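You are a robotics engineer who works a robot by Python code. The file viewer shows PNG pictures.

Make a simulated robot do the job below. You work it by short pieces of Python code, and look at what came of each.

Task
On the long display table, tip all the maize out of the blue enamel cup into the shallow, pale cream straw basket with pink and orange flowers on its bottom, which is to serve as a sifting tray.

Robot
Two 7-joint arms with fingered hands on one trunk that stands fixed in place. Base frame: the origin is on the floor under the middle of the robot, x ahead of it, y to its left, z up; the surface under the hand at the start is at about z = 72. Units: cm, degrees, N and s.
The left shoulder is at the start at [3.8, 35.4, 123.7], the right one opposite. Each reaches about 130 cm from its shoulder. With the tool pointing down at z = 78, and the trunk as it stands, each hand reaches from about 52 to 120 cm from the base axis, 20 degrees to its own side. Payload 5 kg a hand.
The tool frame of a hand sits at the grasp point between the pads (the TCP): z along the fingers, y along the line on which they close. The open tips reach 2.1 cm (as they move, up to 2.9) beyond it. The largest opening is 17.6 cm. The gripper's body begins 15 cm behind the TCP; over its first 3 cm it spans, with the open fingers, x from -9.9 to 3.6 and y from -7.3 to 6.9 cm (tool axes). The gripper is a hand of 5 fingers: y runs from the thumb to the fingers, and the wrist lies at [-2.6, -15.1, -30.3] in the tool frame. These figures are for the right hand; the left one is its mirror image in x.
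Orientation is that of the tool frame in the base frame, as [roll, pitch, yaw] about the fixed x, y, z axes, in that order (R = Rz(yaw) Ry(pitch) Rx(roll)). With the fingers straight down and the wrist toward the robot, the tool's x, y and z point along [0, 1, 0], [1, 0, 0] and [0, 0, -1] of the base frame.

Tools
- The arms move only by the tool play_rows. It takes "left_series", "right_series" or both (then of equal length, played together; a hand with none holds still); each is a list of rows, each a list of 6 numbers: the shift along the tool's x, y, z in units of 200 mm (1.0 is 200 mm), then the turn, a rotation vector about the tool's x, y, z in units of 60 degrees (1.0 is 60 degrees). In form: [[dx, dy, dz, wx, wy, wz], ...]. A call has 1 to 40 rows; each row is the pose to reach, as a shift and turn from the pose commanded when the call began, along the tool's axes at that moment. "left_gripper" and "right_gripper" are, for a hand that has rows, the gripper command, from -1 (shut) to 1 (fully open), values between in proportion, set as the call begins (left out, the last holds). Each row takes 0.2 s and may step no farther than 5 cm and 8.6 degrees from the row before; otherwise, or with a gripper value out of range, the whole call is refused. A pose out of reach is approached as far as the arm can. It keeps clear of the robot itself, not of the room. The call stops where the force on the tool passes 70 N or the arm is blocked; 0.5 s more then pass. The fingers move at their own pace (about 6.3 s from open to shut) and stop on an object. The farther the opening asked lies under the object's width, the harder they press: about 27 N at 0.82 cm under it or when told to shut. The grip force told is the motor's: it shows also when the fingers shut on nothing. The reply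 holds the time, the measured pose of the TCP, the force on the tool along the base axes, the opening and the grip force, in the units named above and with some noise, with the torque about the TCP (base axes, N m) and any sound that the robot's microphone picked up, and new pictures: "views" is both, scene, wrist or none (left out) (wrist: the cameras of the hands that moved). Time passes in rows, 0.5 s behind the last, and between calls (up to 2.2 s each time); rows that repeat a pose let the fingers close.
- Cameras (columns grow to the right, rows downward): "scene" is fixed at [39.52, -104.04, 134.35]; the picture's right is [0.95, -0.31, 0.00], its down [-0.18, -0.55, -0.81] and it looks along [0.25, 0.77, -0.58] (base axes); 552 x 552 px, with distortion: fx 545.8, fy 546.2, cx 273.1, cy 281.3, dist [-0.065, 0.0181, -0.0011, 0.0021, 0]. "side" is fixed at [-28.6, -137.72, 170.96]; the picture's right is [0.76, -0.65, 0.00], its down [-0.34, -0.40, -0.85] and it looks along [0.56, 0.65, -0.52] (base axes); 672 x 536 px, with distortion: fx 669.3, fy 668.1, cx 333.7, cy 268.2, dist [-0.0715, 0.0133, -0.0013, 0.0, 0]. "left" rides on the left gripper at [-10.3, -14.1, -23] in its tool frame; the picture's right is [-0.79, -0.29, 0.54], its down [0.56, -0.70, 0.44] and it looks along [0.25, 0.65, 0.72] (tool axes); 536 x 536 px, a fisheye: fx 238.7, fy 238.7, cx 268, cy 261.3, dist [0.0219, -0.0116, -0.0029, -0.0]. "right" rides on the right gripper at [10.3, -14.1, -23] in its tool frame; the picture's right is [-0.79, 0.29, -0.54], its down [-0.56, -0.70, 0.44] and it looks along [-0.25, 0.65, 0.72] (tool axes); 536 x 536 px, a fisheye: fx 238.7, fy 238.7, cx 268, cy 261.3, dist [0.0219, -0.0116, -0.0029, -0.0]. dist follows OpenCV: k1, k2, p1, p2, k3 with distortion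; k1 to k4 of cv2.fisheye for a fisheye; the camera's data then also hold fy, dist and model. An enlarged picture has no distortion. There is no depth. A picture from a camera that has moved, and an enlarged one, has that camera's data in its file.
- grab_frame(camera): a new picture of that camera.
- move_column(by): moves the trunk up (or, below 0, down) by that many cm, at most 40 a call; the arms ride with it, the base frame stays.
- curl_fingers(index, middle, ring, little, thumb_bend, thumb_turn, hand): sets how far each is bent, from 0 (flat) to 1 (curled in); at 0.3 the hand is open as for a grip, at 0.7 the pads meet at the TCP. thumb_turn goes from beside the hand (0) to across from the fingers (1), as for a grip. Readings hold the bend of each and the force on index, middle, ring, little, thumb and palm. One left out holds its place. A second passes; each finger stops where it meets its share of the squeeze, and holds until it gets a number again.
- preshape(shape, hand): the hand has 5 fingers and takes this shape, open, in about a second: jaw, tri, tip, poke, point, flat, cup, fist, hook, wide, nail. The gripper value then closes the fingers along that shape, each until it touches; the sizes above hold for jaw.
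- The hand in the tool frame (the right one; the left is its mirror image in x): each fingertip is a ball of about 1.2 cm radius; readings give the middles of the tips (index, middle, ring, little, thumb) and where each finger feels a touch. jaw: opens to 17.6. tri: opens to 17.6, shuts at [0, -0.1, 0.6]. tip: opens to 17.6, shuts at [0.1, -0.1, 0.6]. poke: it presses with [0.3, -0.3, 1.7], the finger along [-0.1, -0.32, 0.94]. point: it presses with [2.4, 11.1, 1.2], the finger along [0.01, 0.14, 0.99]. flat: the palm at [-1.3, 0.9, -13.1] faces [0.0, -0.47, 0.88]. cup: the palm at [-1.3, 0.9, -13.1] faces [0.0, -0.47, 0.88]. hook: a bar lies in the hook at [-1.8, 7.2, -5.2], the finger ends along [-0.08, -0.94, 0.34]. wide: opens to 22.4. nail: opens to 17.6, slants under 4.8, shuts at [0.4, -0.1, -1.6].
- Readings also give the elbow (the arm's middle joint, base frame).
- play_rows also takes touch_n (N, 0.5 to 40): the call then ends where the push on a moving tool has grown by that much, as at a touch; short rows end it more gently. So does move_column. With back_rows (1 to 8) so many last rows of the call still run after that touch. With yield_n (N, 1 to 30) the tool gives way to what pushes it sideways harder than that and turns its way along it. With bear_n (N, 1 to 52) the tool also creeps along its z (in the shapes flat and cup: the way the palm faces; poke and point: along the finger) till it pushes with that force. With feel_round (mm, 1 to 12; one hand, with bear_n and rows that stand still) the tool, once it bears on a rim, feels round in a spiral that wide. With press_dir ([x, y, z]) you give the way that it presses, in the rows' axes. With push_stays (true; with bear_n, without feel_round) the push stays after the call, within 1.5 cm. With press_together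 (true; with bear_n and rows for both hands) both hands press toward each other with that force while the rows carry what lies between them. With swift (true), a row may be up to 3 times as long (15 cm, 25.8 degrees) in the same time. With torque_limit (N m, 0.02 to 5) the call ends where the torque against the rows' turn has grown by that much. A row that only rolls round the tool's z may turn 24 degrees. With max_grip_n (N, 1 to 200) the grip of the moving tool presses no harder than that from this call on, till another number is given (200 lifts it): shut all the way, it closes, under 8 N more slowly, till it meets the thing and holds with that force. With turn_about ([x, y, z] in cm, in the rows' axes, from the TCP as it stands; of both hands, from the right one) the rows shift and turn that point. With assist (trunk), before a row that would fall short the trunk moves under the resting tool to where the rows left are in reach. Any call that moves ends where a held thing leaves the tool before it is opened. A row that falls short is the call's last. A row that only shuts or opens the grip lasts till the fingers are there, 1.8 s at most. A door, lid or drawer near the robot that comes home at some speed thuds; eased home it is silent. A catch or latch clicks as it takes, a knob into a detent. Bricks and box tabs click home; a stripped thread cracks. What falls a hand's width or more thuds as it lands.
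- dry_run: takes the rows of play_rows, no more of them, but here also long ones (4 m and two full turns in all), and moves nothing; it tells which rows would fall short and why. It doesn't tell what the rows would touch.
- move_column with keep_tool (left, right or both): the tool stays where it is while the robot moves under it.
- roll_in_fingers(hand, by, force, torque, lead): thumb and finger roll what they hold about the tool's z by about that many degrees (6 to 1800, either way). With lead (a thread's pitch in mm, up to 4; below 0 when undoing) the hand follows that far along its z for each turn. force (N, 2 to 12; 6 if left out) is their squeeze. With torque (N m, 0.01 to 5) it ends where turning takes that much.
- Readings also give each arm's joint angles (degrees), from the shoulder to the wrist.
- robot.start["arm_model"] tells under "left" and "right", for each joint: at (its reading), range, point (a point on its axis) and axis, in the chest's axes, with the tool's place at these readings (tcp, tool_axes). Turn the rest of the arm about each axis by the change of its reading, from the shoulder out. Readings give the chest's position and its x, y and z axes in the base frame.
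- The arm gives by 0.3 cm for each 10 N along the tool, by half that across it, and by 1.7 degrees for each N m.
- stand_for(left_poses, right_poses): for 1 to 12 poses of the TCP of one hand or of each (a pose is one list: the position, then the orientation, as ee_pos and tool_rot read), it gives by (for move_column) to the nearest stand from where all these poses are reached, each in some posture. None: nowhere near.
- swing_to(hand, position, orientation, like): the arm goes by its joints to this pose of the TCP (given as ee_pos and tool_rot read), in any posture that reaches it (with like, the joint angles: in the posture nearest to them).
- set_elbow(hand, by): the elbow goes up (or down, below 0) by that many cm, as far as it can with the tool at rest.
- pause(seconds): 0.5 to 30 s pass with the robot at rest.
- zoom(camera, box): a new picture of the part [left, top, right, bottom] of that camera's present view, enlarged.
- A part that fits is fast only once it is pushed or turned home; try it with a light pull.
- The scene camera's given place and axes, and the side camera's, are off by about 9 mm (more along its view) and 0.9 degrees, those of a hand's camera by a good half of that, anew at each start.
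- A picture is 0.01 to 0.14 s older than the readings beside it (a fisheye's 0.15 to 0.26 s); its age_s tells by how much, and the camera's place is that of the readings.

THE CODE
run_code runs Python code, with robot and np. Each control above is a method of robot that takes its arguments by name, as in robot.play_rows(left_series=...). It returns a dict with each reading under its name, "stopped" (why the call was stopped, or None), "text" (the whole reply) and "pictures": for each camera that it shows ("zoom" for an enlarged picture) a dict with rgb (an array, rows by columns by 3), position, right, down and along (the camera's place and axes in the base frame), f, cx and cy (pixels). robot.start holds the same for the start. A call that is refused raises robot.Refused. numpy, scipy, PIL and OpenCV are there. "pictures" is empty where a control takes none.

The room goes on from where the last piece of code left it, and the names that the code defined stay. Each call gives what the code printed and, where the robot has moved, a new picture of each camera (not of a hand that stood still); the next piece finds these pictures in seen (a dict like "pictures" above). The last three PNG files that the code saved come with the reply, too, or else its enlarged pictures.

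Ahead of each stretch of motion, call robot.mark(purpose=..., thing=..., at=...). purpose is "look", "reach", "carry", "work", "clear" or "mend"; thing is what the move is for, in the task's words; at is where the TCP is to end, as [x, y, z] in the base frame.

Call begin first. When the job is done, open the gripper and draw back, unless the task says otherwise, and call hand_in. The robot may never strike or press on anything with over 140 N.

Request:
begin()

```text
The code runs in /workdir/runs/start0.
clock: 0.0
left_ee_pos: [71.57, -3.78, 101.39]
left_tool_rot: [-179.9, 0.0, 90.0]
left_force: [-1.0, 0.7, 0.3]
left_ft_torque: [0.0, -0.03, -0.02]
left_opening: 17.54
left_finger_force: 0.2
left_shape: jaw
left_bend: [0.3, 0.3, 0.3, 0.3, 0.3, 0.97]
left_finger forces: [0.0, 0.0, 0.1, 0.0, 0.0, 0.0]
left_fingertips: [[-1.07, 9.92, 0.61], [1.87, 10.03, 0.68], [4.79, 10.08, 0.02], [7.48, 9.8, -3.22], [-0.06, -10.09, 0.43]]
left_joint angles: [72.0, 5.5, -56.1, 106.9, 31.2, -116.8, 66.6]
left_elbow: [50.86, 37.12, 106.65]
right_ee_pos: [66.14, -63.24, 110.17]
right_tool_rot: [-179.7, 0.2, 90.2]
right_force: [0.2, 0.6, -0.3]
right_ft_torque: [0.03, 0.0, -0.02]
right_opening: 17.53
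right_finger_force: 0.1
right_shape: jaw
right_bend: [0.3, 0.3, 0.3, 0.3, 0.3, 0.97]
right_finger forces: [0.1, 0.0, 0.1, 0.1, 0.0, 0.0]
right_fingertips: [[1.06, 10.08, 0.58], [-1.89, 10.01, 0.71], [-4.8, 10.19, 0.07], [-7.44, 9.77, -3.23], [0.04, -10.04, 0.35]]
right_joint angles: [45.7, 78.9, -13.4, 115.9, 76.0, -86.7, 27.8]
right_elbow: [13.74, -84.19, 118.24]
trunk travel left (down, up): [-39.6, 40.5]
chest position: [3.71, 0.03, 123.87]
chest axes: [[0.9963, -0.0004, -0.0865], [0.0004, 1.0, 0.0001], [0.0865, -0.0002, 0.9963]]
at 0 s; pictures: scene, right, left, side
```

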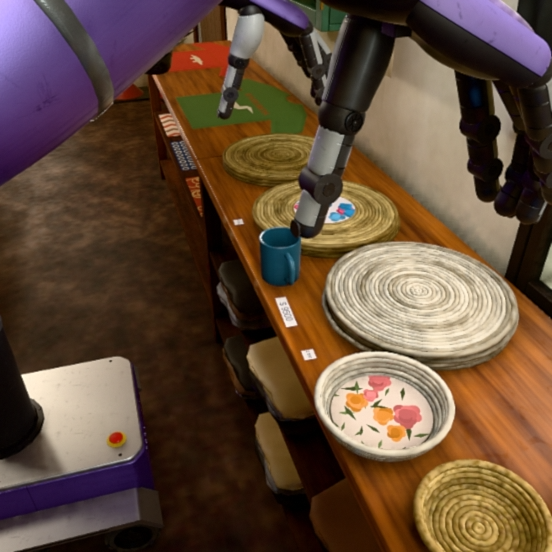

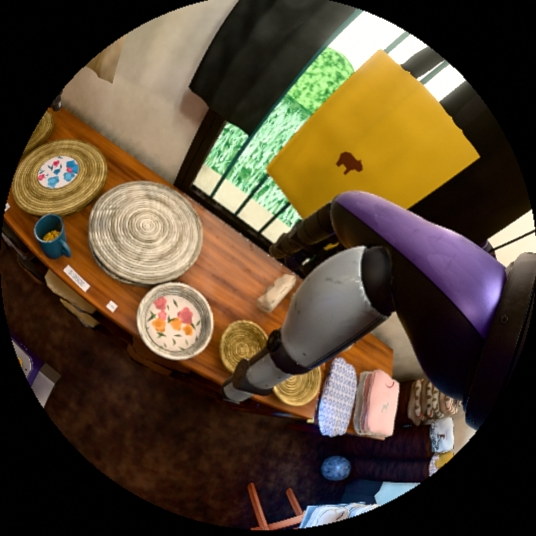

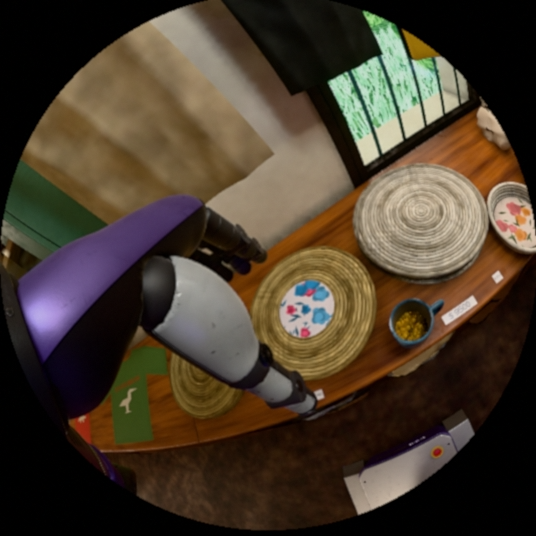

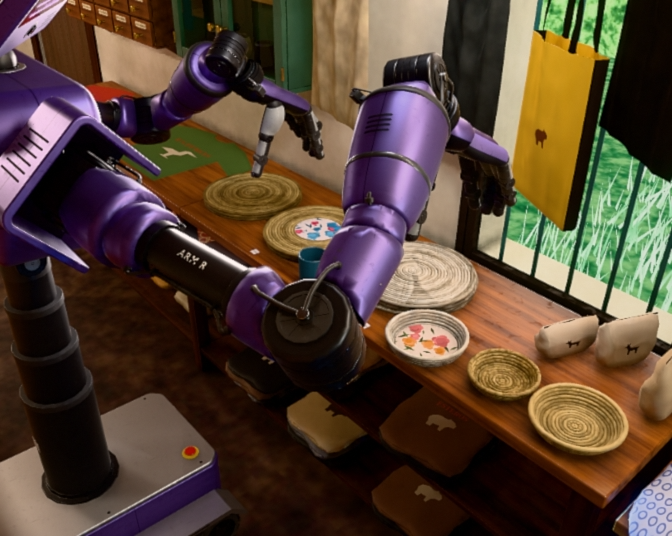

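```python
import json
from PIL import Image
S=robot.start
print(S.keys())
for k,p in S['pictures'].items():
    print(k,{a:(b if a!='rgb' else b.shape) for a,b in p.items()})
print(json.dumps(S['arm_model'],default=str))
z1=robot.zoom(camera='scene',box=[235,205,335,305])['pictures']['zoom']
z2=robot.zoom(camera='left',box=[370,275,460,365])['pictures']['zoom']
z3=robot.zoom(camera='right',box=[15,195,95,275])['pictures']['zoom']
for z in (z1,z2,z3): print({a:(b if a!='rgb' else b.shape) for a,b in z.items()})
```

```text
dict_keys(['stopped', 'text', 'clock', 'left_ee_pos', 'left_tool_rot', 'left_force', 'left_ft_torque', 'left_opening', 'left_finger_force', 'left_shape', 'left_bend', 'left_finger forces', 'left_fingertips', 'left_joint angles', 'left_elbow', 'right_ee_pos', 'right_tool_rot', 'right_force', 'right_ft_torque', 'right_opening', 'right_finger_force', 'right_shape', 'right_bend', 'right_finger forces', 'right_fingertips', 'right_joint angles', 'right_elbow', 'trunk travel left (down, up)', 'chest position', 'chest axes', 'pictures', 'arm_model'])
scene {'position': array([  39.52, -104.04,  134.35]), 'right': array([ 0.9498, -0.313 ,  0.    ]), 'down': array([-0.1827, -0.5545, -0.8119]), 'along': array([ 0.2541,  0.7711, -0.5838]), 'f': 545.8, 'cx': 273.1, 'cy': 281.3, 'fy': 546.2, 'dist': array([-0.065 ,  0.0181, -0.0011,  0.0021,  0.    ]), 'model': 'radial', 'age_s': 0.041, 'rgb': (552, 552, 3)}
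right {'position': array([ 51.86, -52.99, 133.1 ]), 'right': array([ 0.2914, -0.7883,  0.5419]), 'down': array([-0.7025, -0.5609, -0.4382]), 'along': array([ 0.6494, -0.253 , -0.7171]), 'f': 238.7, 'cx': 268.0, 'cy': 261.3, 'fy': 238.7, 'dist': array([ 0.0219, -0.0116, -0.0029, -0.    ]), 'model': 'fisheye', 'age_s': 0.2, 'rgb': (536, 536, 3)}
left {'position': array([ 57.42, -14.16, 124.25]), 'right': array([-0.2873, -0.7906, -0.5409]), 'down': array([-0.7017,  0.558 , -0.443 ]), 'along': array([ 0.652 ,  0.2523, -0.715 ]), 'f': 238.7, 'cx': 268.0, 'cy': 261.3, 'fy': 238.7, 'dist': array([ 0.0219, -0.0116, -0.0029, -0.    ]), 'model': 'fisheye', 'age_s': 0.259, 'rgb': (536, 536, 3)}
side {'position': array([ -28.6 , -137.72,  170.96]), 'right': array([ 0.7584, -0.6518,  0.    ]), 'down': array([-0.3399, -0.3955, -0.8532]), 'along': array([ 0.5562,  0.6471, -0.5215]), 'f': 669.3, 'cx': 333.7, 'cy': 268.2, 'fy': 668.1, 'dist': array([-0.0715,  0.0133, -0.0013,  0.    ,  0.    ]), 'model': 'radial', 'age_s': 0.023, 'rgb': (536, 672, 3)}
{"left": {"at": [72.01, 5.53, -56.11, 106.92, 31.23, -116.84, 66.58], "range": [[-66.0, 170.0], [-23.0, 147.0], [-147.0, 147.0], [2.0, 144.0], [-164.0, 164.0], [-115.0, 115.0], [-172.0, 172.0]], "point": [[0.22, 26.85, -0.06], [0.22, 35.43, -0.07], [14.47, 36.87, -4.46], [48.59, 37.2, -12.86], [51.51, 24.59, -4.9], [50.06, -1.06, 13.04], [53.79, -1.06, 9.01]], "axis": [[0.0, -1.0, 0.0001], [0.2951, 0.0001, 0.9555], [-0.951, -0.0963, 0.2937], [-0.1936, -0.5551, -0.8089], [0.0462, 0.8185, -0.5727], [-0.6736, -0.3978, -0.6229], [-0.679, 0.0003, 0.7342]], "slides": [false, false, false, false, false, false, false], "tcp": [68.1, -3.7, -15.55], "tool_axes": [[0.0, 1.0, -0.0005], [0.9949, 0.0001, 0.1004], [0.1004, -0.0005, -0.9949]]}, "right": {"at":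 [45.75, 78.92, -13.37, 115.94, 75.97, -86.66, 27.76], "range": [[-66.0, 170.0], [-23.0, 147.0], [-147.0, 147.0], [2.0, 144.0], [-164.0, 164.0], [-115.0, 115.0], [-172.0, 172.0]], "point": [[0.22, -26.82, -0.06], [0.22, -35.4, -0.06], [2.31, -50.09, -2.03], [10.26, -84.22, -4.62], [22.21, -80.48, 3.98], [43.79, -65.77, 21.3], [47.51, -65.77, 17.25]], "axis": [[0.0, -1.0, 0.0001], [-0.6875, -0.0001, -0.7262], [0.1396, -0.9814, -0.132], [-0.5344, -0.1869, 0.8243], [0.6886, 0.4693, 0.5528], [0.3461, -0.8826, 0.3182], [0.6763, -0.0004, -0.7366]], "slides": [false, false, false, false, false, false, false], "tcp": [61.71, -63.19, -7.38], "tool_axes": [[-0.0034, 1.0, -0.0037], [0.9953, 0.0037, 0.0968], [0.0968, -0.0034, -0.9953]]}}
{'position': array([  39.52, -104.04,  134.35]), 'right': array([ 0.9498, -0.313 ,  0.    ]), 'down': array([-0.1827, -0.5545, -0.8119]), 'along': array([ 0.2541,  0.7711, -0.5838]), 'f': 3010.6, 'cx': 210.4, 'cy': 421.0, 'age_s': 0.041, 'rgb': (552, 552, 3)}
{'position': array([ 57.42, -14.16, 124.25]), 'right': array([-0.2873, -0.7906, -0.5409]), 'down': array([-0.7017,  0.558 , -0.443 ]), 'along': array([ 0.652 ,  0.2523, -0.715 ]), 'f': 800.8, 'cx': -364.0, 'cy': 0.2, 'age_s': 0.259, 'rgb': (536, 536, 3)}
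{'position': array([ 51.86, -52.99, 133.1 ]), 'right': array([ 0.2914, -0.7883,  0.5419]), 'down': array([-0.7025, -0.5609, -0.4382]), 'along': array([ 0.6494, -0.253 , -0.7171]), 'f': 546.8, 'cx': 1015.3, 'cy': 374.9, 'age_s': 0.2, 'rgb': (536, 536, 3)}
at 0 s; pictures: 002_zoom.png, 003_zoom.png, 004_zoom.png
```

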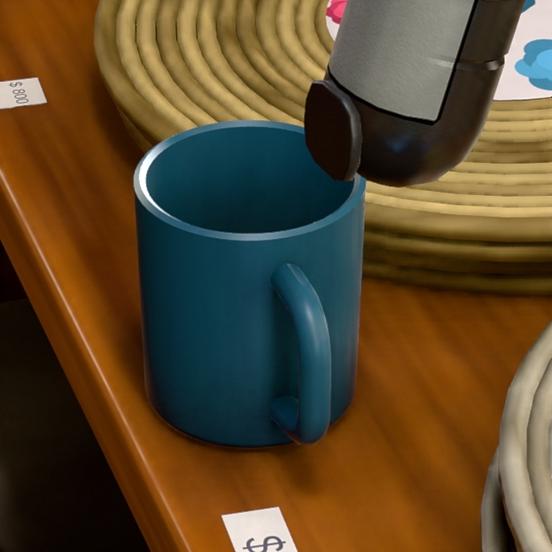

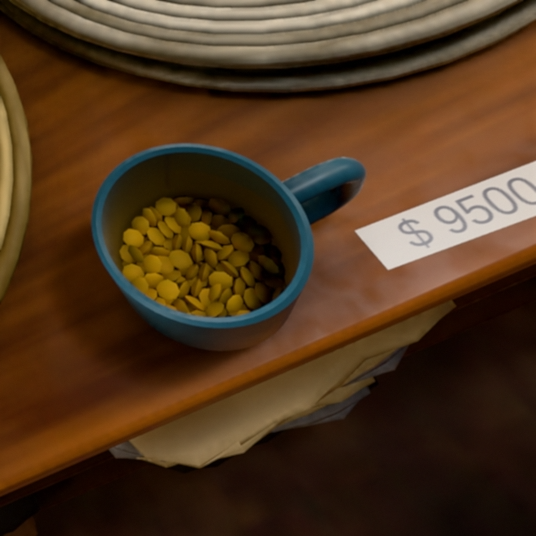

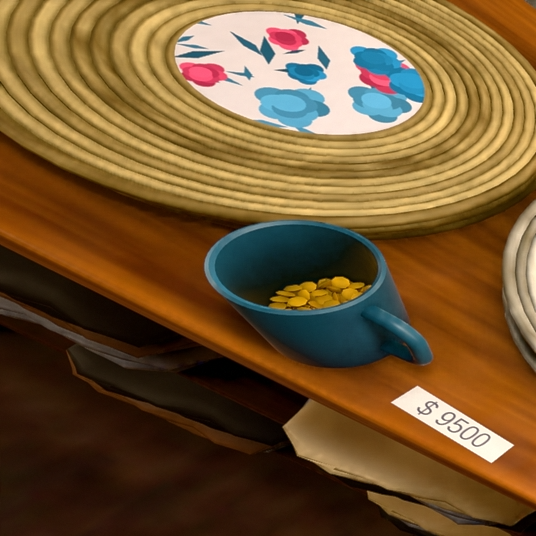

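```python
z4=robot.zoom(camera='scene',box=[300,320,470,490])['pictures']['zoom']
z5=robot.zoom(camera='right',box=[125,270,225,370])['pictures']['zoom']
z6=robot.zoom(camera='side',box=[280,220,480,380])['pictures']['zoom']
for z in (z4,z5,z6): print({a:(b if a!='rgb' else b.shape) for a,b in z.items()})
```

```text
{'position': array([  39.52, -104.04,  134.35]), 'right': array([ 0.9498, -0.313 ,  0.    ]), 'down': array([-0.1827, -0.5545, -0.8119]), 'along': array([ 0.2541,  0.7711, -0.5838]), 'f': 1736.1, 'cx': -84.7, 'cy': -123.1, 'age_s': 0.041, 'rgb': (552, 552, 3)}
{'position': array([ 51.86, -52.99, 133.1 ]), 'right': array([ 0.2914, -0.7883,  0.5419]), 'down': array([-0.7025, -0.5609, -0.4382]), 'along': array([ 0.6494, -0.253 , -0.7171]), 'f': 966.6, 'cx': 711.7, 'cy': -20.6, 'age_s': 0.2, 'rgb': (536, 536, 3)}
{'position': array([ -28.6 , -137.72,  170.96]), 'right': array([ 0.7584, -0.6518,  0.    ]), 'down': array([-0.3399, -0.3955, -0.8532]), 'along': array([ 0.5562,  0.6471, -0.5215]), 'f': 2232.6, 'cx': 180.3, 'cy': 161.5, 'age_s': 0.023, 'rgb': (538, 672, 3)}
at 0 s; pictures: 005_zoom.png, 006_zoom.png, 007_zoom.png
```

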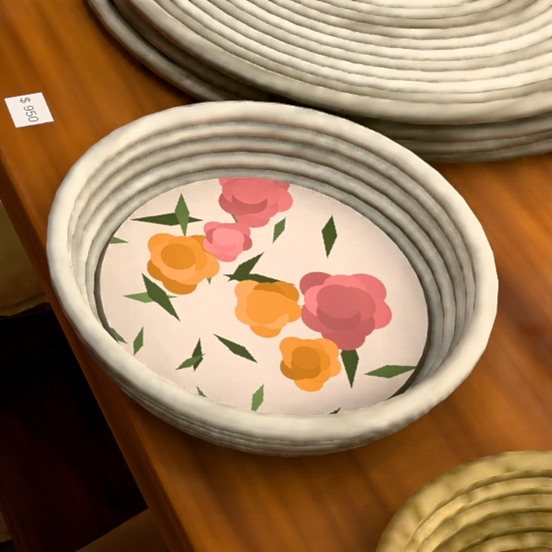

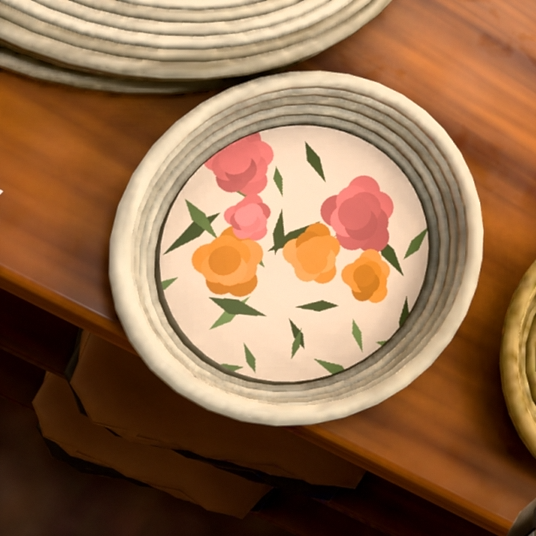

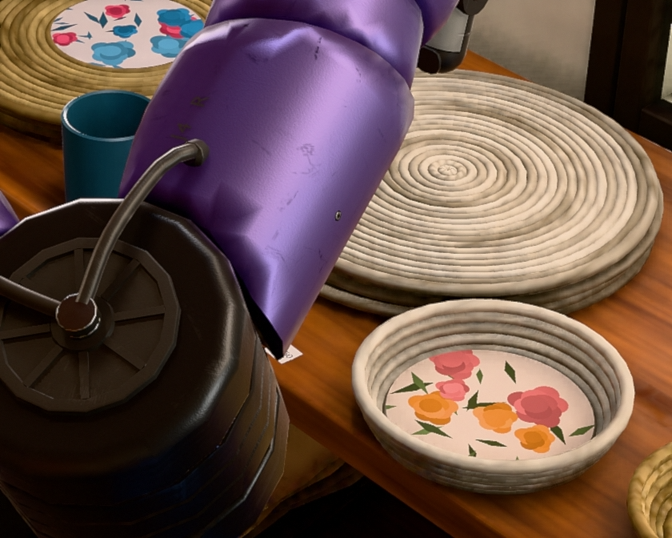

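```python
import cv2
from scipy.optimize import least_squares
from scipy.spatial.transform import Rotation as Rot
def ray(c,u,v):
    fx=c['f'];fy=c.get('fy',fx)
    K=np.array([[fx,0,c['cx']],[0,fy,c['cy']],[0,0,1.]])
    m=c.get('model')
    if m=='fisheye':
        x=(u-c['cx'])/fx;y=(v-c['cy'])/fy;td=np.hypot(x,y);k=c['dist'];t=td
        for _ in range(30): t=td/(1+k[0]*t**2+k[1]*t**4+k[2]*t**6+k[3]*t**8)
        d=np.array([np.sin(t)*x/td,np.sin(t)*y/td,np.cos(t)])
    elif m=='radial':
        x,y=cv2.undistortPoints(np.array([[[u,v]]],float),K,np.array(c['dist']))[0,0]; d=np.array([x,y,1])
    else: d=np.array([(u-c['cx'])/fx,(v-c['cy'])/fy,1])
    w=d[0]*np.array(c['right'])+d[1]*np.array(c['down'])+d[2]*np.array(c['along'])
    return np.array(c['position'],float),w/np.linalg.norm(w)
def proj(c,P):
    P=np.atleast_2d(P)-np.array(c['position'])
    X=P@np.array([c['right'],c['down'],c['along']]).T
    fx=c['f'];fy=c.get('fy',fx);m=c.get('model')
    if m=='fisheye':
        r=np.hypot(X[:,0],X[:,1]);t=np.arctan2(r,X[:,2]);k=c['dist']
        td=t*(1+k[0]*t**2+k[1]*t**4+k[2]*t**6+k[3]*t**8)
        x=td*X[:,0]/r;y=td*X[:,1]/r
    else:
        x=X[:,0]/X[:,2];y=X[:,1]/X[:,2]
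        if m=='radial':
            k1,k2,p1,p2,k3=c['dist'];r2=x*x+y*y;s=1+k1*r2+k2*r2**2+k3*r2**3
            x,y=x*s+2*p1*x*y+p2*(r2+2*x*x),y*s+p1*(r2+2*y*y)+2*p2*x*y
    return np.c_[fx*x+c['cx'],fy*y+c['cy']]
def tri(obs):
    A=np.zeros((3,3));b=np.zeros(3);rs=[ray(*o) for o in obs]
    for o,d in rs:
        M=np.eye(3)-np.outer(d,d);A+=M;b+=M@o
    p=np.linalg.solve(A,b)
    return p.round(2),[round(float(np.linalg.norm(np.cross(p-o,d))),2) for o,d in rs]
def onz(c,u,v,z):
    o,d=ray(c,u,v);return o+d*(z-o[2])/d[2]
def circ(pts):
    pts=np.array(pts)[:,:2]
    A=np.c_[2*pts,np.ones(len(pts))];s=np.linalg.lstsq(A,(pts**2).sum(1),rcond=None)[0]
    r=np.sqrt(s[2]+s[0]**2+s[1]**2)
    return s[:2].round(2),round(r,2),np.abs(np.linalg.norm(pts-s[:2],axis=1)-r).max().round(2)
P0=S['pictures']
print('label corner a',tri([(z1,222,515),(z2,388,269),(z3,391,402)]))
print('label corner b',tri([(z1,279,507),(z2,355,230),(z3,417,386)]))
print('flower',tri([(z4,311,361),(z5,367,275),(z6,535,437)]))
print('flower2',tri([(z4,181,257),(z5,226,261),(z6,432,405)]))
rim={'s':(z1,[(134,185),(366,180),(250,120),(250,240),(170,137),(170,223),(330,220)]),'l':(z2,[(92,220),(190,144),(313,250),(215,328),(125,163),(275,178),(130,295),(290,302)]),'r':(z3,[(204,268),(300,220),(388,275),(290,316),(240,231),(360,235),(235,302)]),'d':(z6,[(62,116),(105,90),(105,141),(75,97),(135,93),(75,134)])}
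for z in (80,81,82,83):
    print(z,{k:circ([onz(c,u,v,z) for u,v in p]) for k,(c,p) in rim.items()})
print('base',circ([onz(z1,u,v,72) for u,v in [(146,395),(170,428),(210,444),(250,448),(290,444),(335,421),(354,393)]]))
bk={'s':(z4,[(48,240),(225,101),(498,285),(310,441),(100,140),(400,145),(440,395),(130,375)]),'r':(z5,[(109,260),(320,71),(483,235),(280,425),(180,120),(430,115),(420,365),(160,375)]),'d':(z6,[(351,372),(480,298),(634,400),(505,478),(400,313),(590,335),(590,460),(400,444)])}
for z in (75,76,77,78):
    print(z,{k:circ([onz(c,u,v,z) for u,v in p]) for k,(c,p) in bk.items()})
print('handle top root',tri([(z1,287,272),(z3,371,313)]))
print('edge',[onz(P0['scene'],u,v,72).round(1) for u,v in [(200,175),(262,300),(345,465),(385,550)]])
```

```text
label corner a (array([ 64.4 , -25.73,  71.61]), [1.31, 1.34, 0.73])
label corner b (array([ 66.4 , -25.9 ,  71.57]), [1.31, 1.33, 0.75])
flower (array([ 71.21, -61.25,  72.45]), [1.12, 0.16, 1.14])
flower2 (array([ 68.3 , -53.99,  72.44]), [1.1, 0.26, 1.11])
80 {'s': (array([ 68.99, -18.9 ]), np.float64(4.0), np.float64(0.11)), 'l': (array([ 66.43, -19.18]), np.float64(4.07), np.float64(0.04)), 'r': (array([ 68.08, -17.84]), np.float64(4.14), np.float64(0.06)), 'd': (array([ 68.87, -15.71]), np.float64(4.09), np.float64(0.13))}
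81 {'s': (array([ 68.45, -20.46]), np.float64(3.93), np.float64(0.11)), 'l': (array([ 66.23, -19.06]), np.float64(3.98), np.float64(0.04)), 'r': (array([ 67.78, -18.51]), np.float64(4.06), np.float64(0.06)), 'd': (array([ 67.8 , -17.06]), np.float64(4.05), np.float64(0.13))}
82 {'s': (array([ 67.91, -22.03]), np.float64(3.86), np.float64(0.11)), 'l': (array([ 66.02, -18.95]), np.float64(3.89), np.float64(0.04)), 'r': (array([ 67.47, -19.17]), np.float64(3.98), np.float64(0.06)), 'd': (array([ 66.73, -18.4 ]), np.float64(4.0), np.float64(0.13))}
83 {'s': (array([ 67.36, -23.6 ]), np.float64(3.78), np.float64(0.11)), 'l': (array([ 65.82, -18.84]), np.float64(3.8), np.float64(0.04)), 'r': (array([ 67.17, -19.83]), np.float64(3.9), np.float64(0.06)), 'd': (array([ 65.66, -19.74]), np.float64(3.96), np.float64(0.13))}
base (array([ 68.64, -20.11]), np.float64(3.76), np.float64(0.06))
75 {'s': (array([ 71.49, -58.05]), np.float64(9.92), np.float64(0.2)), 'r': (array([ 70.92, -57.2 ]), np.float64(9.92), np.float64(0.29)), 'd': (array([ 70.84, -55.84]), np.float64(10.15), np.float64(0.35))}
76 {'s': (array([ 70.95, -58.83]), np.float64(9.75), np.float64(0.2)), 'r': (array([ 70.6 , -57.13]), np.float64(9.75), np.float64(0.28)), 'd': (array([ 69.8, -56.7]), np.float64(10.05), np.float64(0.35))}
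77 {'s': (array([ 70.41, -59.6 ]), np.float64(9.58), np.float64(0.19)), 'r': (array([ 70.27, -57.06]), np.float64(9.57), np.float64(0.28)), 'd': (array([ 68.77, -57.55]), np.float64(9.94), np.float64(0.35))}
78 {'s': (array([ 69.87, -60.38]), np.float64(9.42), np.float64(0.19)), 'r': (array([ 69.94, -56.99]), np.float64(9.4), np.float64(0.27)), 'd': (array([ 67.73, -58.4 ]), np.float64(9.83), np.float64(0.34))}
handle top root (array([ 68.78, -21.8 ,  77.82]), [0.6, 0.6])
edge [array([63.3, 31.1, 72. ]), array([ 62.8, -26.7,  72. ]), array([ 62.6, -64.8,  72. ]), array([ 62.2, -77.1,  72. ])]
at 0 s; pictures: none, as the robot has not moved
```

```python
z7=robot.zoom(camera='scene',box=[250,280,345,375])['pictures']['zoom']
z8=robot.zoom(camera='right',box=[55,250,130,325])['pictures']['zoom']
z9=robot.zoom(camera='left',box=[430,255,515,340])['pictures']['zoom']
```

```text
at 0 s; pictures: 008_zoom.png, 009_zoom.png, 010_zoom.png
```

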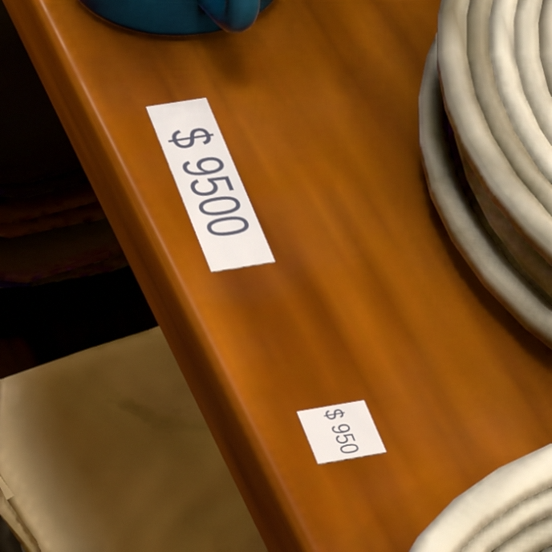

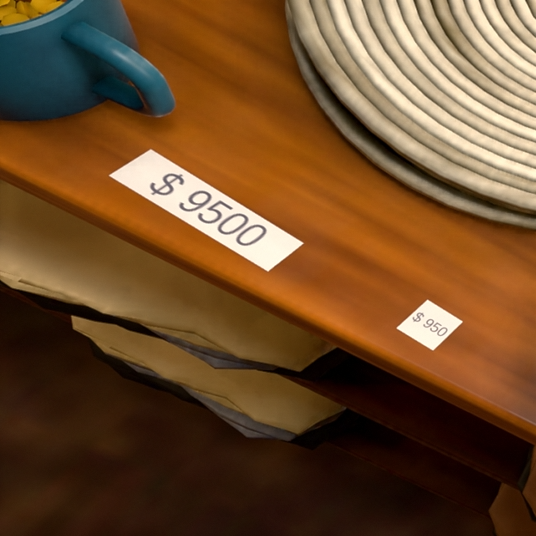

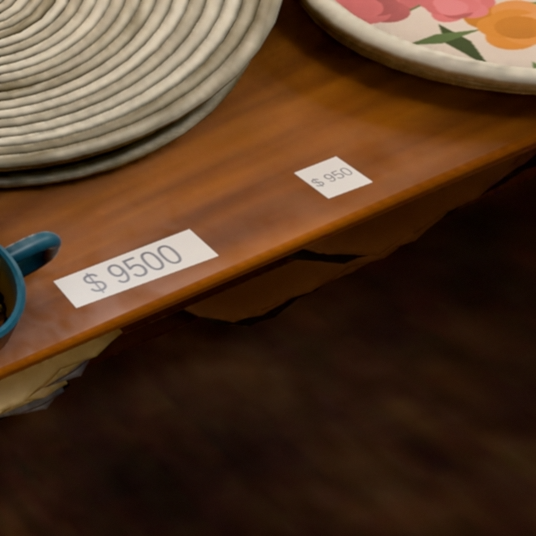

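```python
z10=robot.zoom(camera='left',box=[265,265,350,350])['pictures']['zoom']
z11=robot.zoom(camera='scene',box=[200,40,400,240])['pictures']['zoom']
z12=robot.zoom(camera='side',box=[200,20,540,290])['pictures']['zoom']
```

```text
at 0 s; pictures: 011_zoom.png, 012_zoom.png, 013_zoom.png
```

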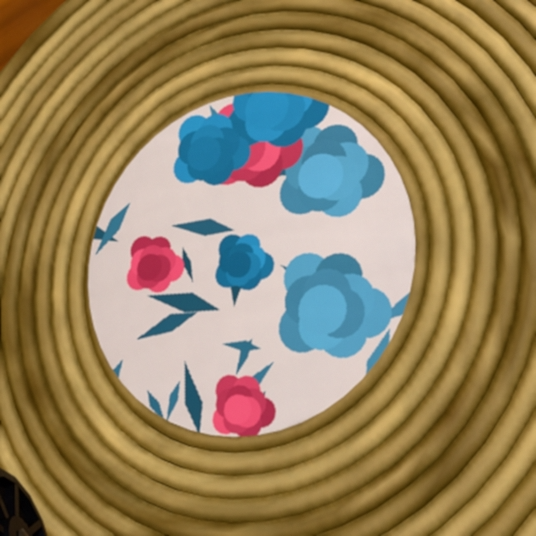

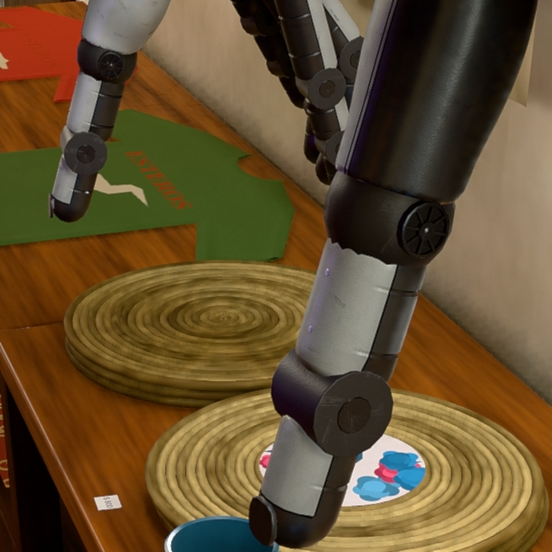

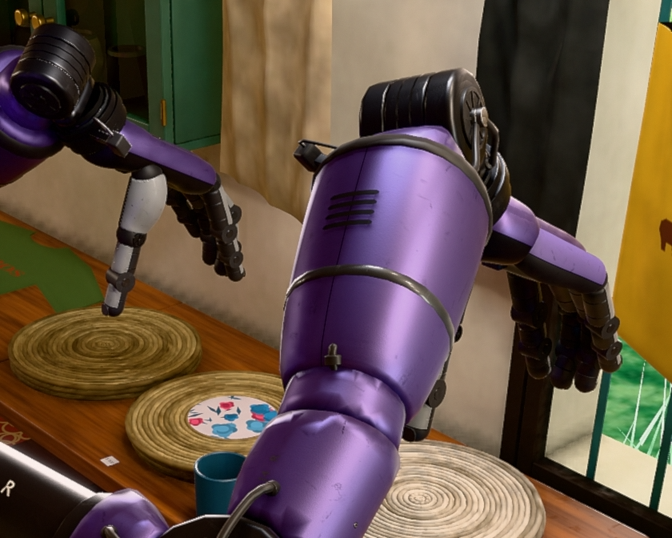

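```python
for z,n in [(z1,'scene'),(z2,'left'),(z3,'right'),(z4,'scene'),(z5,'right'),(z6,'side'),(z7,'scene'),(z8,'right'),(z9,'left'),(z10,'left'),(z11,'scene'),(z12,'side')]: z['name']=n
for n in P0: P0[n]['name']=n
names=['scene','side','left','right']
def corr(c,e):
    R=np.array([c['right'],c['down'],c['along']]).T
    R2=R@Rot.from_rotvec(np.radians(e[3:])).as_matrix()
    d=dict(c);d['position']=np.array(c['position'])+R@e[:3];d['right'],d['down'],d['along']=R2.T
    return d
tracks=[
 ([(z7,146.5,106.5),(z8,109,175),(z9,76,308)],1),
 ([(z7,206,98),(z8,151,149.5),(z9,54,281)],1),
 ([(z7,211,271),(z8,268,271),(z9,218,255)],1),
 ([(z7,275,261.5),(z8,304,243),(z9,190,229)],1),
 ([(z7,297,411),(z8,397,327),(z9,328,198)],1),
 ([(z7,364,400),(z8,427,299.5),(z9,294,172)],1),
 ([(z7,317.5,463.5),(z8,433,350),(z9,373,181),(z6,280,364)],1),
 ([(z7,387,452),(z8,463,321),(z9,336,156),(z6,303,354)],1),
 ([(z4,311,361),(z5,367,275),(z6,535,437)],0),
 ([(z4,181,257),(z5,226,261),(z6,432,405),(z9,520,24)],0),
 ([(z4,343,305),(z5,358,212),(z6,537,404)],0),
 ([(z10,153,263),(z3,286,38),(z6,116,11)],0),
 ([(z10,241,407),(z3,201,73),(z6,64,38)],0),
 ([(z10,243,262),(z3,305,72),(z6,123,31)],0),
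 ([(z10,327,172),(z3,379,104),(z11,372,487)],0),
]
def BA(tracks):
    X0=np.array([tri(t)[0] for t,_ in tracks])
    def res(v):
        E=v[:24].reshape(4,6);zt=v[24];X=v[25:].reshape(-1,3);r=[]
        for (t,on),x in zip(tracks,X):
            for c,u,w in t:
                o,d=ray(corr(c,E[names.index(c['name'])]),u,w)
                r+=list(np.cross(x-o,d)/0.05)
            if on: r.append((x[2]-zt)/0.03)
        sig=np.array([[.5,.5,.8,.55,.55,.55]]*2+[[.3,.3,.45,.32,.32,.32]]*2)
        r+=list((E/sig).ravel());r.append((zt-72)/0.5)
        return np.array(r)
    s=least_squares(res,np.r_[np.zeros(24),72,X0.ravel()])
    C=np.linalg.inv(s.jac.T@s.jac)
    print('cost',s.cost,'table',s.x[24],'sd pt',np.sqrt(np.diag(C))[25:28])
    return s.x[:24].reshape(4,6),s.x[24],s.x[25:].reshape(-1,3)
E,zt,X=BA(tracks);print(E.round(2));print(X.round(2))
cc=lambda c:corr(c,E[names.index(c['name'])])
for z in (80,80.5,81,81.5):
    print(z,{k:circ([onz(cc(c),u,v,z) for u,v in p])[:2] for k,(c,p) in rim.items()})
print('base',circ([onz(cc(z1),u,v,zt) for u,v in [(146,395),(170,428),(210,444),(250,448),(290,444),(335,421),(354,393)]]))
for z in (75,75.5,76,76.5):
    print(z,{k:circ([onz(cc(c),u,v,z) for u,v in p])[:2] for k,(c,p) in bk.items()})
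print('handle root',tri([(cc(z1),287,272),(cc(z3),371,313)]))
print('handle end',[onz(cc(z2),364,170,z).round(2) for z in (75,76,77)])
print('edge',[onz(cc(P0['scene']),u,v,zt).round(1) for u,v in [(200,175),(262,300),(345,465),(385,550)]])
for z in (74,75,76):
    print('pale mat',z,circ([onz(cc(P0['scene']),u,v,z) for u,v in [(326,283),(400,242),(518,305),(440,359),(360,332),(480,262)]]),circ([onz(cc(P0['left']),u,v,z) for u,v in [(354,215),(425,163),(488,215),(420,279)]]))
    print('gold mat',z,circ([onz(cc(P0['scene']),u,v,z) for u,v in [(252,212),(399,220),(330,250),(280,186),(370,190)]]),circ([onz(cc(P0['left']),u,v,z) for u,v in [(322,246),(376,300),(310,379),(253,310)]]))
```

```text
cost 15.527182931421633 table 72.33451523859468 sd pt [0.31891574 0.26967591 0.32737595]
[[-0.51 -0.37 -0.04  0.2  -0.71 -0.08]
 [ 0.15  0.16 -0.11 -0.14  0.18  0.1 ]
 [-0.15 -0.2   0.76  0.23  0.17 -0.48]
 [-0.02  0.32 -0.1  -0.21 -0.03 -0.23]]
[[ 63.83 -25.74  72.34]
 [ 65.81 -25.93  72.35]
 [ 63.21 -34.21  72.34]
 [ 65.19 -34.38  72.34]
 [ 63.59 -40.83  72.33]
 [ 65.57 -40.99  72.33]
 [ 63.38 -43.03  72.33]
 [ 65.42 -43.2   72.33]
 [ 70.29 -61.53  73.06]
 [ 67.33 -54.4   73.18]
 [ 73.22 -59.14  73.05]
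 [ 84.62   1.72  76.46]
 [ 77.74   0.67  76.53]
 [ 82.71  -1.64  76.45]
 [ 84.2   -6.13  76.18]]
80 {'s': (array([ 67.72, -16.95]), np.float64(4.07)), 'l': (array([ 67.23, -19.31]), np.float64(4.05)), 'r': (array([ 67.43, -18.31]), np.float64(4.11)), 'd': (array([ 68.66, -17.09]), np.float64(4.06))}
80.5 {'s': (array([ 67.46, -17.74]), np.float64(4.03)), 'l': (array([ 67.13, -19.25]), np.float64(4.0)), 'r': (array([ 67.28, -18.64]), np.float64(4.07)), 'd': (array([ 68.13, -17.76]), np.float64(4.04))}
81 {'s': (array([ 67.2 , -18.53]), np.float64(3.99)), 'l': (array([ 67.02, -19.19]), np.float64(3.96)), 'r': (array([ 67.13, -18.97]), np.float64(4.03)), 'd': (array([ 67.59, -18.42]), np.float64(4.01))}
81.5 {'s': (array([ 66.94, -19.33]), np.float64(3.95)), 'l': (array([ 66.92, -19.13]), np.float64(3.91)), 'r': (array([ 66.98, -19.3 ]), np.float64(3.99)), 'd': (array([ 67.06, -19.09]), np.float64(3.99))}
base (array([ 67.14, -18.75]), np.float64(3.77), np.float64(0.05))
75 {'s': (array([ 70.49, -56.72]), np.float64(10.0)), 'r': (array([ 70.32, -57.5 ]), np.float64(9.88)), 'd': (array([ 70.58, -56.95]), np.float64(10.09))}
75.5 {'s': (array([ 70.23, -57.12]), np.float64(9.92)), 'r': (array([ 70.16, -57.47]), np.float64(9.8)), 'd': (array([ 70.06, -57.38]), np.float64(10.04))}
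76 {'s': (array([ 69.97, -57.51]), np.float64(9.83)), 'r': (array([ 70.  , -57.43]), np.float64(9.71)), 'd': (array([ 69.55, -57.8 ]), np.float64(9.99))}
76.5 {'s': (array([ 69.7, -57.9]), np.float64(9.75)), 'r': (array([ 69.84, -57.39]), np.float64(9.63)), 'd': (array([ 69.03, -58.22]), np.float64(9.93))}
handle root (array([ 66.87, -23.48,  80.21]), [0.03, 0.03])
handle end [array([ 67.44, -27.49,  75.  ]), array([ 67.25, -27.21,  76.  ]), array([ 67.06, -26.93,  77.  ])]
edge [array([61.3, 33.3, 72.3]), array([ 61.4, -25.4,  72.3]), array([ 61.5, -63.8,  72.3]), array([ 61.2, -76.2,  72.3])]
pale mat 74 (array([ 89.56, -34.32]), np.float64(17.56), np.float64(0.52)) (array([ 88.58, -37.95]), np.float64(17.79), np.float64(0.01))
gold mat 74 (array([84.28,  0.39]), np.float64(16.9), np.float64(0.29)) (array([84.13, -1.63]), np.float64(16.56), np.float64(0.33))
pale mat 75 (array([ 88.73, -35.46]), np.float64(17.27), np.float64(0.51)) (array([ 87.97, -37.47]), np.float64(17.43), np.float64(0.01))
gold mat 75 (array([83.54, -1.32]), np.float64(16.62), np.float64(0.28)) (array([83.61, -1.88]), np.float64(16.23), np.float64(0.32))
pale mat 76 (array([ 87.9, -36.6]), np.float64(16.98), np.float64(0.5)) (array([ 87.36, -36.99]), np.float64(17.08), np.float64(0.01))
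gold mat 76 (array([82.79, -3.04]), np.float64(16.35), np.float64(0.28)) (array([83.09, -2.13]), np.float64(15.9), np.float64(0.31))
at 0 s; pictures: none, as the robot has not moved
```

```python
CUP=np.array([67.0,-19.15]);RIM=81.4;ZT=72.3;CR=3.97;BK=np.array([70.0,-57.45])
AM=S['arm_model']['right'];CP=np.array(S['chest position']);CA=np.array(S['chest axes']).T
def eul(r): return Rot.from_euler('xyz',r,degrees=True).as_matrix()
def rv(v): return Rot.from_rotvec(np.radians(v)).as_matrix()
def fk(q):
    R=np.eye(3);t=np.zeros(3);pts=[]
    for i in range(7):
        p=np.array(AM['point'][i]);a=np.array(AM['axis'][i]);pts.append(CP+CA@(R@p+t))
        Ri=rv(a/np.linalg.norm(a)*(q[i]-AM['at'][i]));t=t+R@(p-Ri@p);R=R@Ri
    return CP+CA@(R@np.array(AM['tcp'])+t),CA@R@np.array(AM['tool_axes']).T,np.array(pts)
q0=np.array(S['right_joint angles']);p,R,pts=fk(q0);print(p,R.round(3),pts.round(1))
lo,hi=np.array(AM['range']).T
def ik(p,R,q):
    def f(x):
        a,b,_=fk(x);return np.r_[a-p,np.degrees(Rot.from_matrix(b@R.T).as_rotvec()),0.02*(x-q)]
    s=least_squares(f,np.clip(q,lo+.1,hi-.1),bounds=(lo,hi));return s.x,np.abs(s.fun[:6]).max()
def graspR(al,th):
    al,th=np.radians([al,th]);a=np.array([np.cos(al),np.sin(al),0]);u=np.array([0,0,1.])
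    z=a*np.cos(th)-u*np.sin(th);x=a*np.sin(th)+u*np.cos(th);return np.c_[x,np.cross(z,x),z],a
def slerp(Ra,Rb,s): return Rot.from_rotvec(Rot.from_matrix(Rb@Ra.T).as_rotvec()*s).as_matrix()@Ra
p0=np.array(S['right_ee_pos']);R0=eul([180,0,90])
for al,alp in ((110,110),(110,95),(110,125)):
    Rg,a=graspR(al,52);pg=np.r_[CUP,80.2]+0.3*a;q=q0.copy()
    for s in np.linspace(0,1,8): q,e=ik(p0+(pg-p0)*s,slerp(R0,Rg,s),q)
    print(al,alp,'grasp',q.round(0),round(e,2),fk(q)[2][[3,5]].round(0).tolist())
    lipT=Rg.T@(np.r_[CUP,RIM]+CR*a-pg)
    Rp,d=graspR(alp,52);ax=np.cross([0,0,1],d)
    for T in range(0,136,15):
        R=rv(ax*T)@Rp;L=np.r_[BK,np.interp(T,[0,45,90,135],[88,84,78,79])]-2.5*d
        q,e=ik(L-R@lipT,R,q)
        if T%45==0 or T==120: print('  ',T,q.round(0),round(e,2),fk(q)[2][[3,5]].round(0).tolist(),'cam',(L-R@lipT+R@[10.3,-14.1,-23]).round(0))
```

```text
[ 64.50609993 -63.18174365 111.07193216] [[-0.003  1.     0.008]
 [ 1.     0.002 -0.002]
 [-0.002  0.008 -1.   ]] [[  3.9 -26.8 123.8]
 [  3.9 -35.4 123.8]
 [  5.8 -50.1 121.6]
 [ 13.5 -84.2 118.3]
 [ 26.2 -80.5 125.9]
 [ 49.2 -65.8 141.2]
 [ 52.5 -65.8 136.9]]
110 110 grasp [ 29.  43. -29. 111.  71. -60.  28.] 0.0 [[23.0, -68.0, 91.0], [60.0, -43.0, 102.0]]
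   0 [ 33.  55.  -7.  72. 100. -84. -15.] 0.05 [[21.0, -76.0, 101.0], [65.0, -88.0, 109.0]] cam [ 61. -74. 111.]
   45 [ 24.  64. -10. 107.  63. -70.  -1.] 0.01 [[15.0, -80.0, 104.0], [58.0, -67.0, 116.0]] cam [ 54. -56. 107.]
   90 [ 20.  55. -29. 125.  -0. -79.   7.] 0.01 [[15.0, -75.0, 96.0], [49.0, -45.0, 102.0]] cam [ 50. -43.  88.]
   120 [ 19.  48. -46. 120. -40. -85.   3.] 0.01 [[16.0, -71.0, 91.0], [46.0, -36.0, 89.0]] cam [ 49. -41.  75.]
   135 [ 20.  46. -52. 112. -57. -85.   2.] 0.01 [[16.0, -69.0, 89.0], [46.0, -35.0, 81.0]] cam [ 50. -43.  69.]
110 95 grasp [ 29.  43. -29. 111.  71. -60.  28.] 0.0 [[23.0, -68.0, 91.0], [60.0, -43.0, 102.0]]
   0 [ 16.  58.   6.  87.  95. -72.   1.] 0.03 [[13.0, -78.0, 99.0], [57.0, -85.0, 109.0]] cam [ 57. -71. 111.]
   45 [ 21.  64.  -9. 113.  51. -75.  18.] 0.01 [[14.0, -80.0, 103.0], [55.0, -64.0, 116.0]] cam [ 55. -52. 107.]
   90 [ 31.  51. -40. 121.  -4. -96.  16.] 0.01 [[21.0, -73.0, 95.0], [53.0, -40.0, 102.0]] cam [ 54. -38.  88.]
   120 [  35.   44.  -59.  112.  -35. -104.    7.] 0.01 [[25.0, -68.0, 92.0], [53.0, -31.0, 89.0]] cam [ 54. -36.  75.]
   135 [  36.   41.  -67.  104.  -48. -106.    3.] 0.01 [[26.0, -66.0, 91.0], [52.0, -29.0, 81.0]] cam [ 54. -38.  69.]
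110 125 grasp [ 29.  43. -29. 111.  71. -60.  28.] 0.0 [[23.0, -68.0, 91.0], [60.0, -43.0, 102.0]]
   0 [ 49.  49. -15.  56.  97. -97. -29.] 0.08 [[30.0, -73.0, 103.0], [73.0, -88.0, 109.0]] cam [ 65. -76. 111.]
   45 [ 28.  61. -10. 101.  72. -72. -22.] 0.01 [[17.0, -79.0, 102.0], [60.0, -70.0, 116.0]] cam [ 54. -60. 107.]
   90 [  7.  55. -13. 126.   9. -62. -10.] 0.02 [[9.0, -76.0, 94.0], [47.0, -51.0, 102.0]] cam [ 47. -49.  88.]
   120 [ -1.  45. -21. 124. -40. -57.  -7.] 0.02 [[4.0, -70.0, 87.0], [42.0, -43.0, 89.0]] cam [ 46. -47.  75.]
   135 [ -2.  43. -27. 117. -65. -55.   2.] 0.02 [[3.0, -68.0, 86.0], [41.0, -42.0, 81.0]] cam [ 47. -48.  69.]
at 0 s; pictures: none, as the robot has not moved
```

```python
cmd={'p':p0.copy(),'R':R0.copy()}
def rows_of(poses):
    rows=[];pp,pR=cmd['p'],cmd['R'];mx=[0,0]
    for p,R in poses:
        rows.append([float(v) for v in np.r_[cmd['R'].T@(p-cmd['p'])/20,np.degrees(Rot.from_matrix(cmd['R'].T@R).as_rotvec())/60]])
        mx=np.maximum(mx,[np.linalg.norm(p-pp),np.degrees(Rot.from_matrix(pR.T@R).magnitude())]);pp,pR=p,R
    print(len(rows),'rows, max step',mx.round(2));return rows
def show(r):
    print('stopped',r['stopped'])
    for l in r['text'].split('\n'):
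        if not l.startswith('left_'): print(l)
def play(poses,**k):
    r=robot.play_rows(right_series=rows_of(poses),**k)
    if r['stopped']: cmd['p'],cmd['R']=np.array(r['right_ee_pos']),eul(r['right_tool_rot'])
    else: cmd['p'],cmd['R']=poses[-1][0].copy(),poses[-1][1].copy()
    show(r);print('err',(np.array(r['right_ee_pos'])-poses[-1][0]).round(2),np.degrees(Rot.from_matrix(eul(r['right_tool_rot'])@poses[-1][1].T).as_rotvec()).round(2))
    return r
ease=lambda s:s*s*(3-2*s)
def bez(P,s):
    P=[np.array(p,float) for p in P]
    while len(P)>1: P=[a+(b-a)*s for a,b in zip(P,P[1:])]
    return P[0]
Rg,a=graspR(110,52);pg=np.r_[CUP,80.2]+0.3*a
pre=pg-8*Rg[:,2]
N=20
poses=[(bez([p0,p0+(pre-p0)*0.35+[0,0,1],pre-12*Rg[:,2],pre],ease(i/N)),slerp(R0,Rg,ease(min(1,i/(N-2))))) for i in range(1,N+1)]
d=robot.dry_run(right_series=rows_of(poses));print(d['text'])
robot.mark(purpose='reach',thing='blue enamel cup',at=[float(v) for v in pg.round(1)])
r=play(poses,right_gripper=0.31)
```

```text
20 rows, max step [3.77 3.55]
every row is in reach
right fingertips at the last pose, as now bent (base frame): [[76.9, -18.9, 86.5], [77.7, -21.0, 84.6], [78.8, -23.5, 83.3], [79.9, -27.5, 84.2], [58.4, -26.8, 86.0]]
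20 rows, max step [3.77 3.55]
stopped None
clock: 5.0
right_ee_pos: [68.02, -23.46, 86.27]
right_tool_rot: [-179.8, -37.5, 110.2]
right_force: [0.5, -0.3, -0.6]
right_ft_torque: [-0.02, -0.02, 0.01]
right_opening: 11.44
right_finger_force: 0.0
right_shape: jaw
right_bend: [0.44, 0.44, 0.44, 0.43, 0.44, 0.99]
right_finger forces: [0.0, 0.0, 0.1, 0.0, 0.0, 0.0]
right_fingertips: [[0.98, 7.03, 0.69], [-1.89, 7.04, 0.64], [-4.75, 7.15, 0.1], [-7.37, 7.35, -2.19], [0.08, -7.13, 0.53]]
right_joint angles: [31.2, 47.3, -24.1, 113.5, 77.2, -64.7, 27.9]
right_elbow: [22.68, -71.08, 94.0]
right joints allow a turn about the tool's z of: [180.0, -180.0]
trunk travel left (down, up): [-39.6, 40.5]
chest position: [3.71, 0.04, 123.87]
chest axes: [[0.9962, -0.0003, -0.0866], [0.0004, 1.0, 0.0001], [0.0866, -0.0001, 0.9962]]
err [-0.56  0.04 -0.23] [-0.52 -0.02  0.32]
at 5 s; pictures: scene, right, side
```

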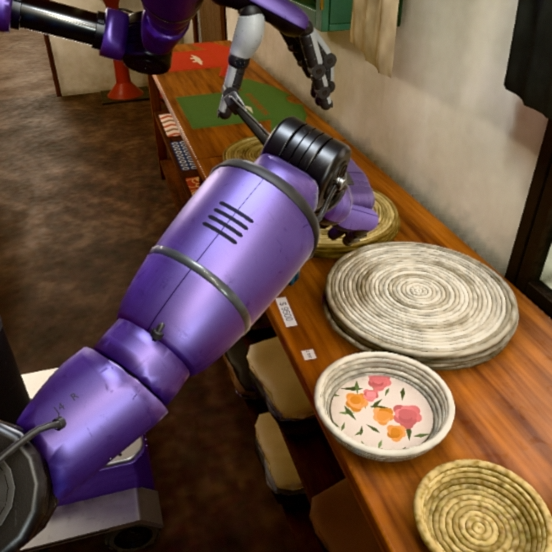

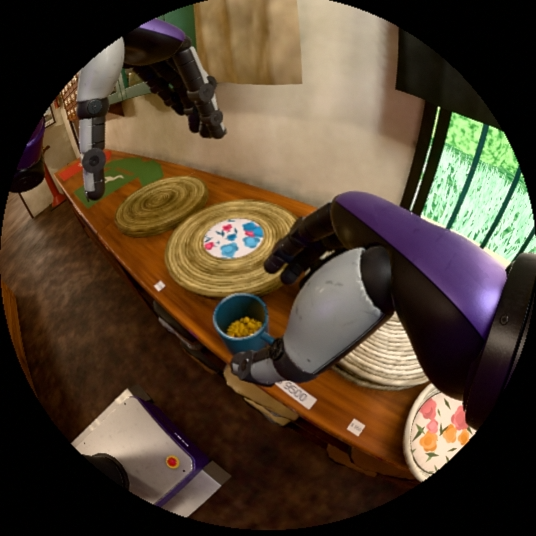

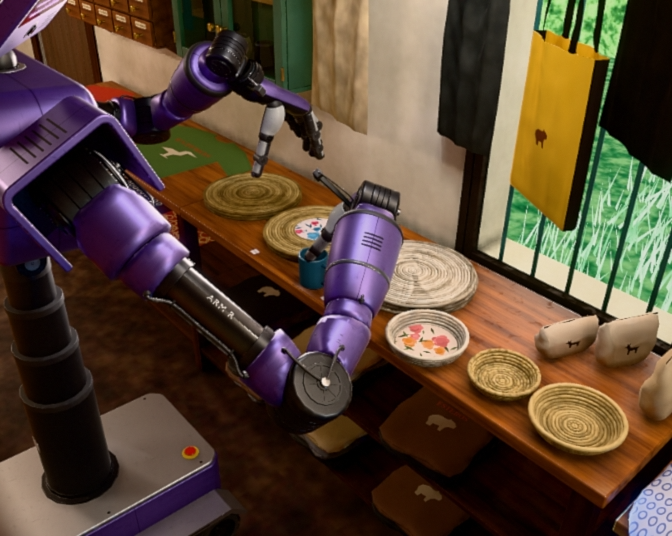

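```python
g=robot.zoom(camera='right',box=[195,270,295,370]);y1=g['pictures']['zoom'];print(g['text'])
y2=robot.zoom(camera='right',box=[270,350,375,455])['pictures']['zoom']
y3=robot.zoom(camera='right',box=[190,195,280,285])['pictures']['zoom']
for y in (y1,y2,y3):
    y['name']='right';print(y['position'],y['along'])
print(seen['right']['position'])
```

```text
4.80 times; it has an f, cx and cy of its own
[ 56.88 -33.92 110.88] [ 0.5261  0.4475 -0.7233]
[ 56.88 -33.92 110.88] [ 0.5261  0.4475 -0.7233]
[ 56.88 -33.92 110.88] [ 0.5261  0.4475 -0.7233]
[ 56.88 -33.92 110.88]
at 5 s; pictures: 017_zoom.png, 018_zoom.png, 019_zoom.png
```

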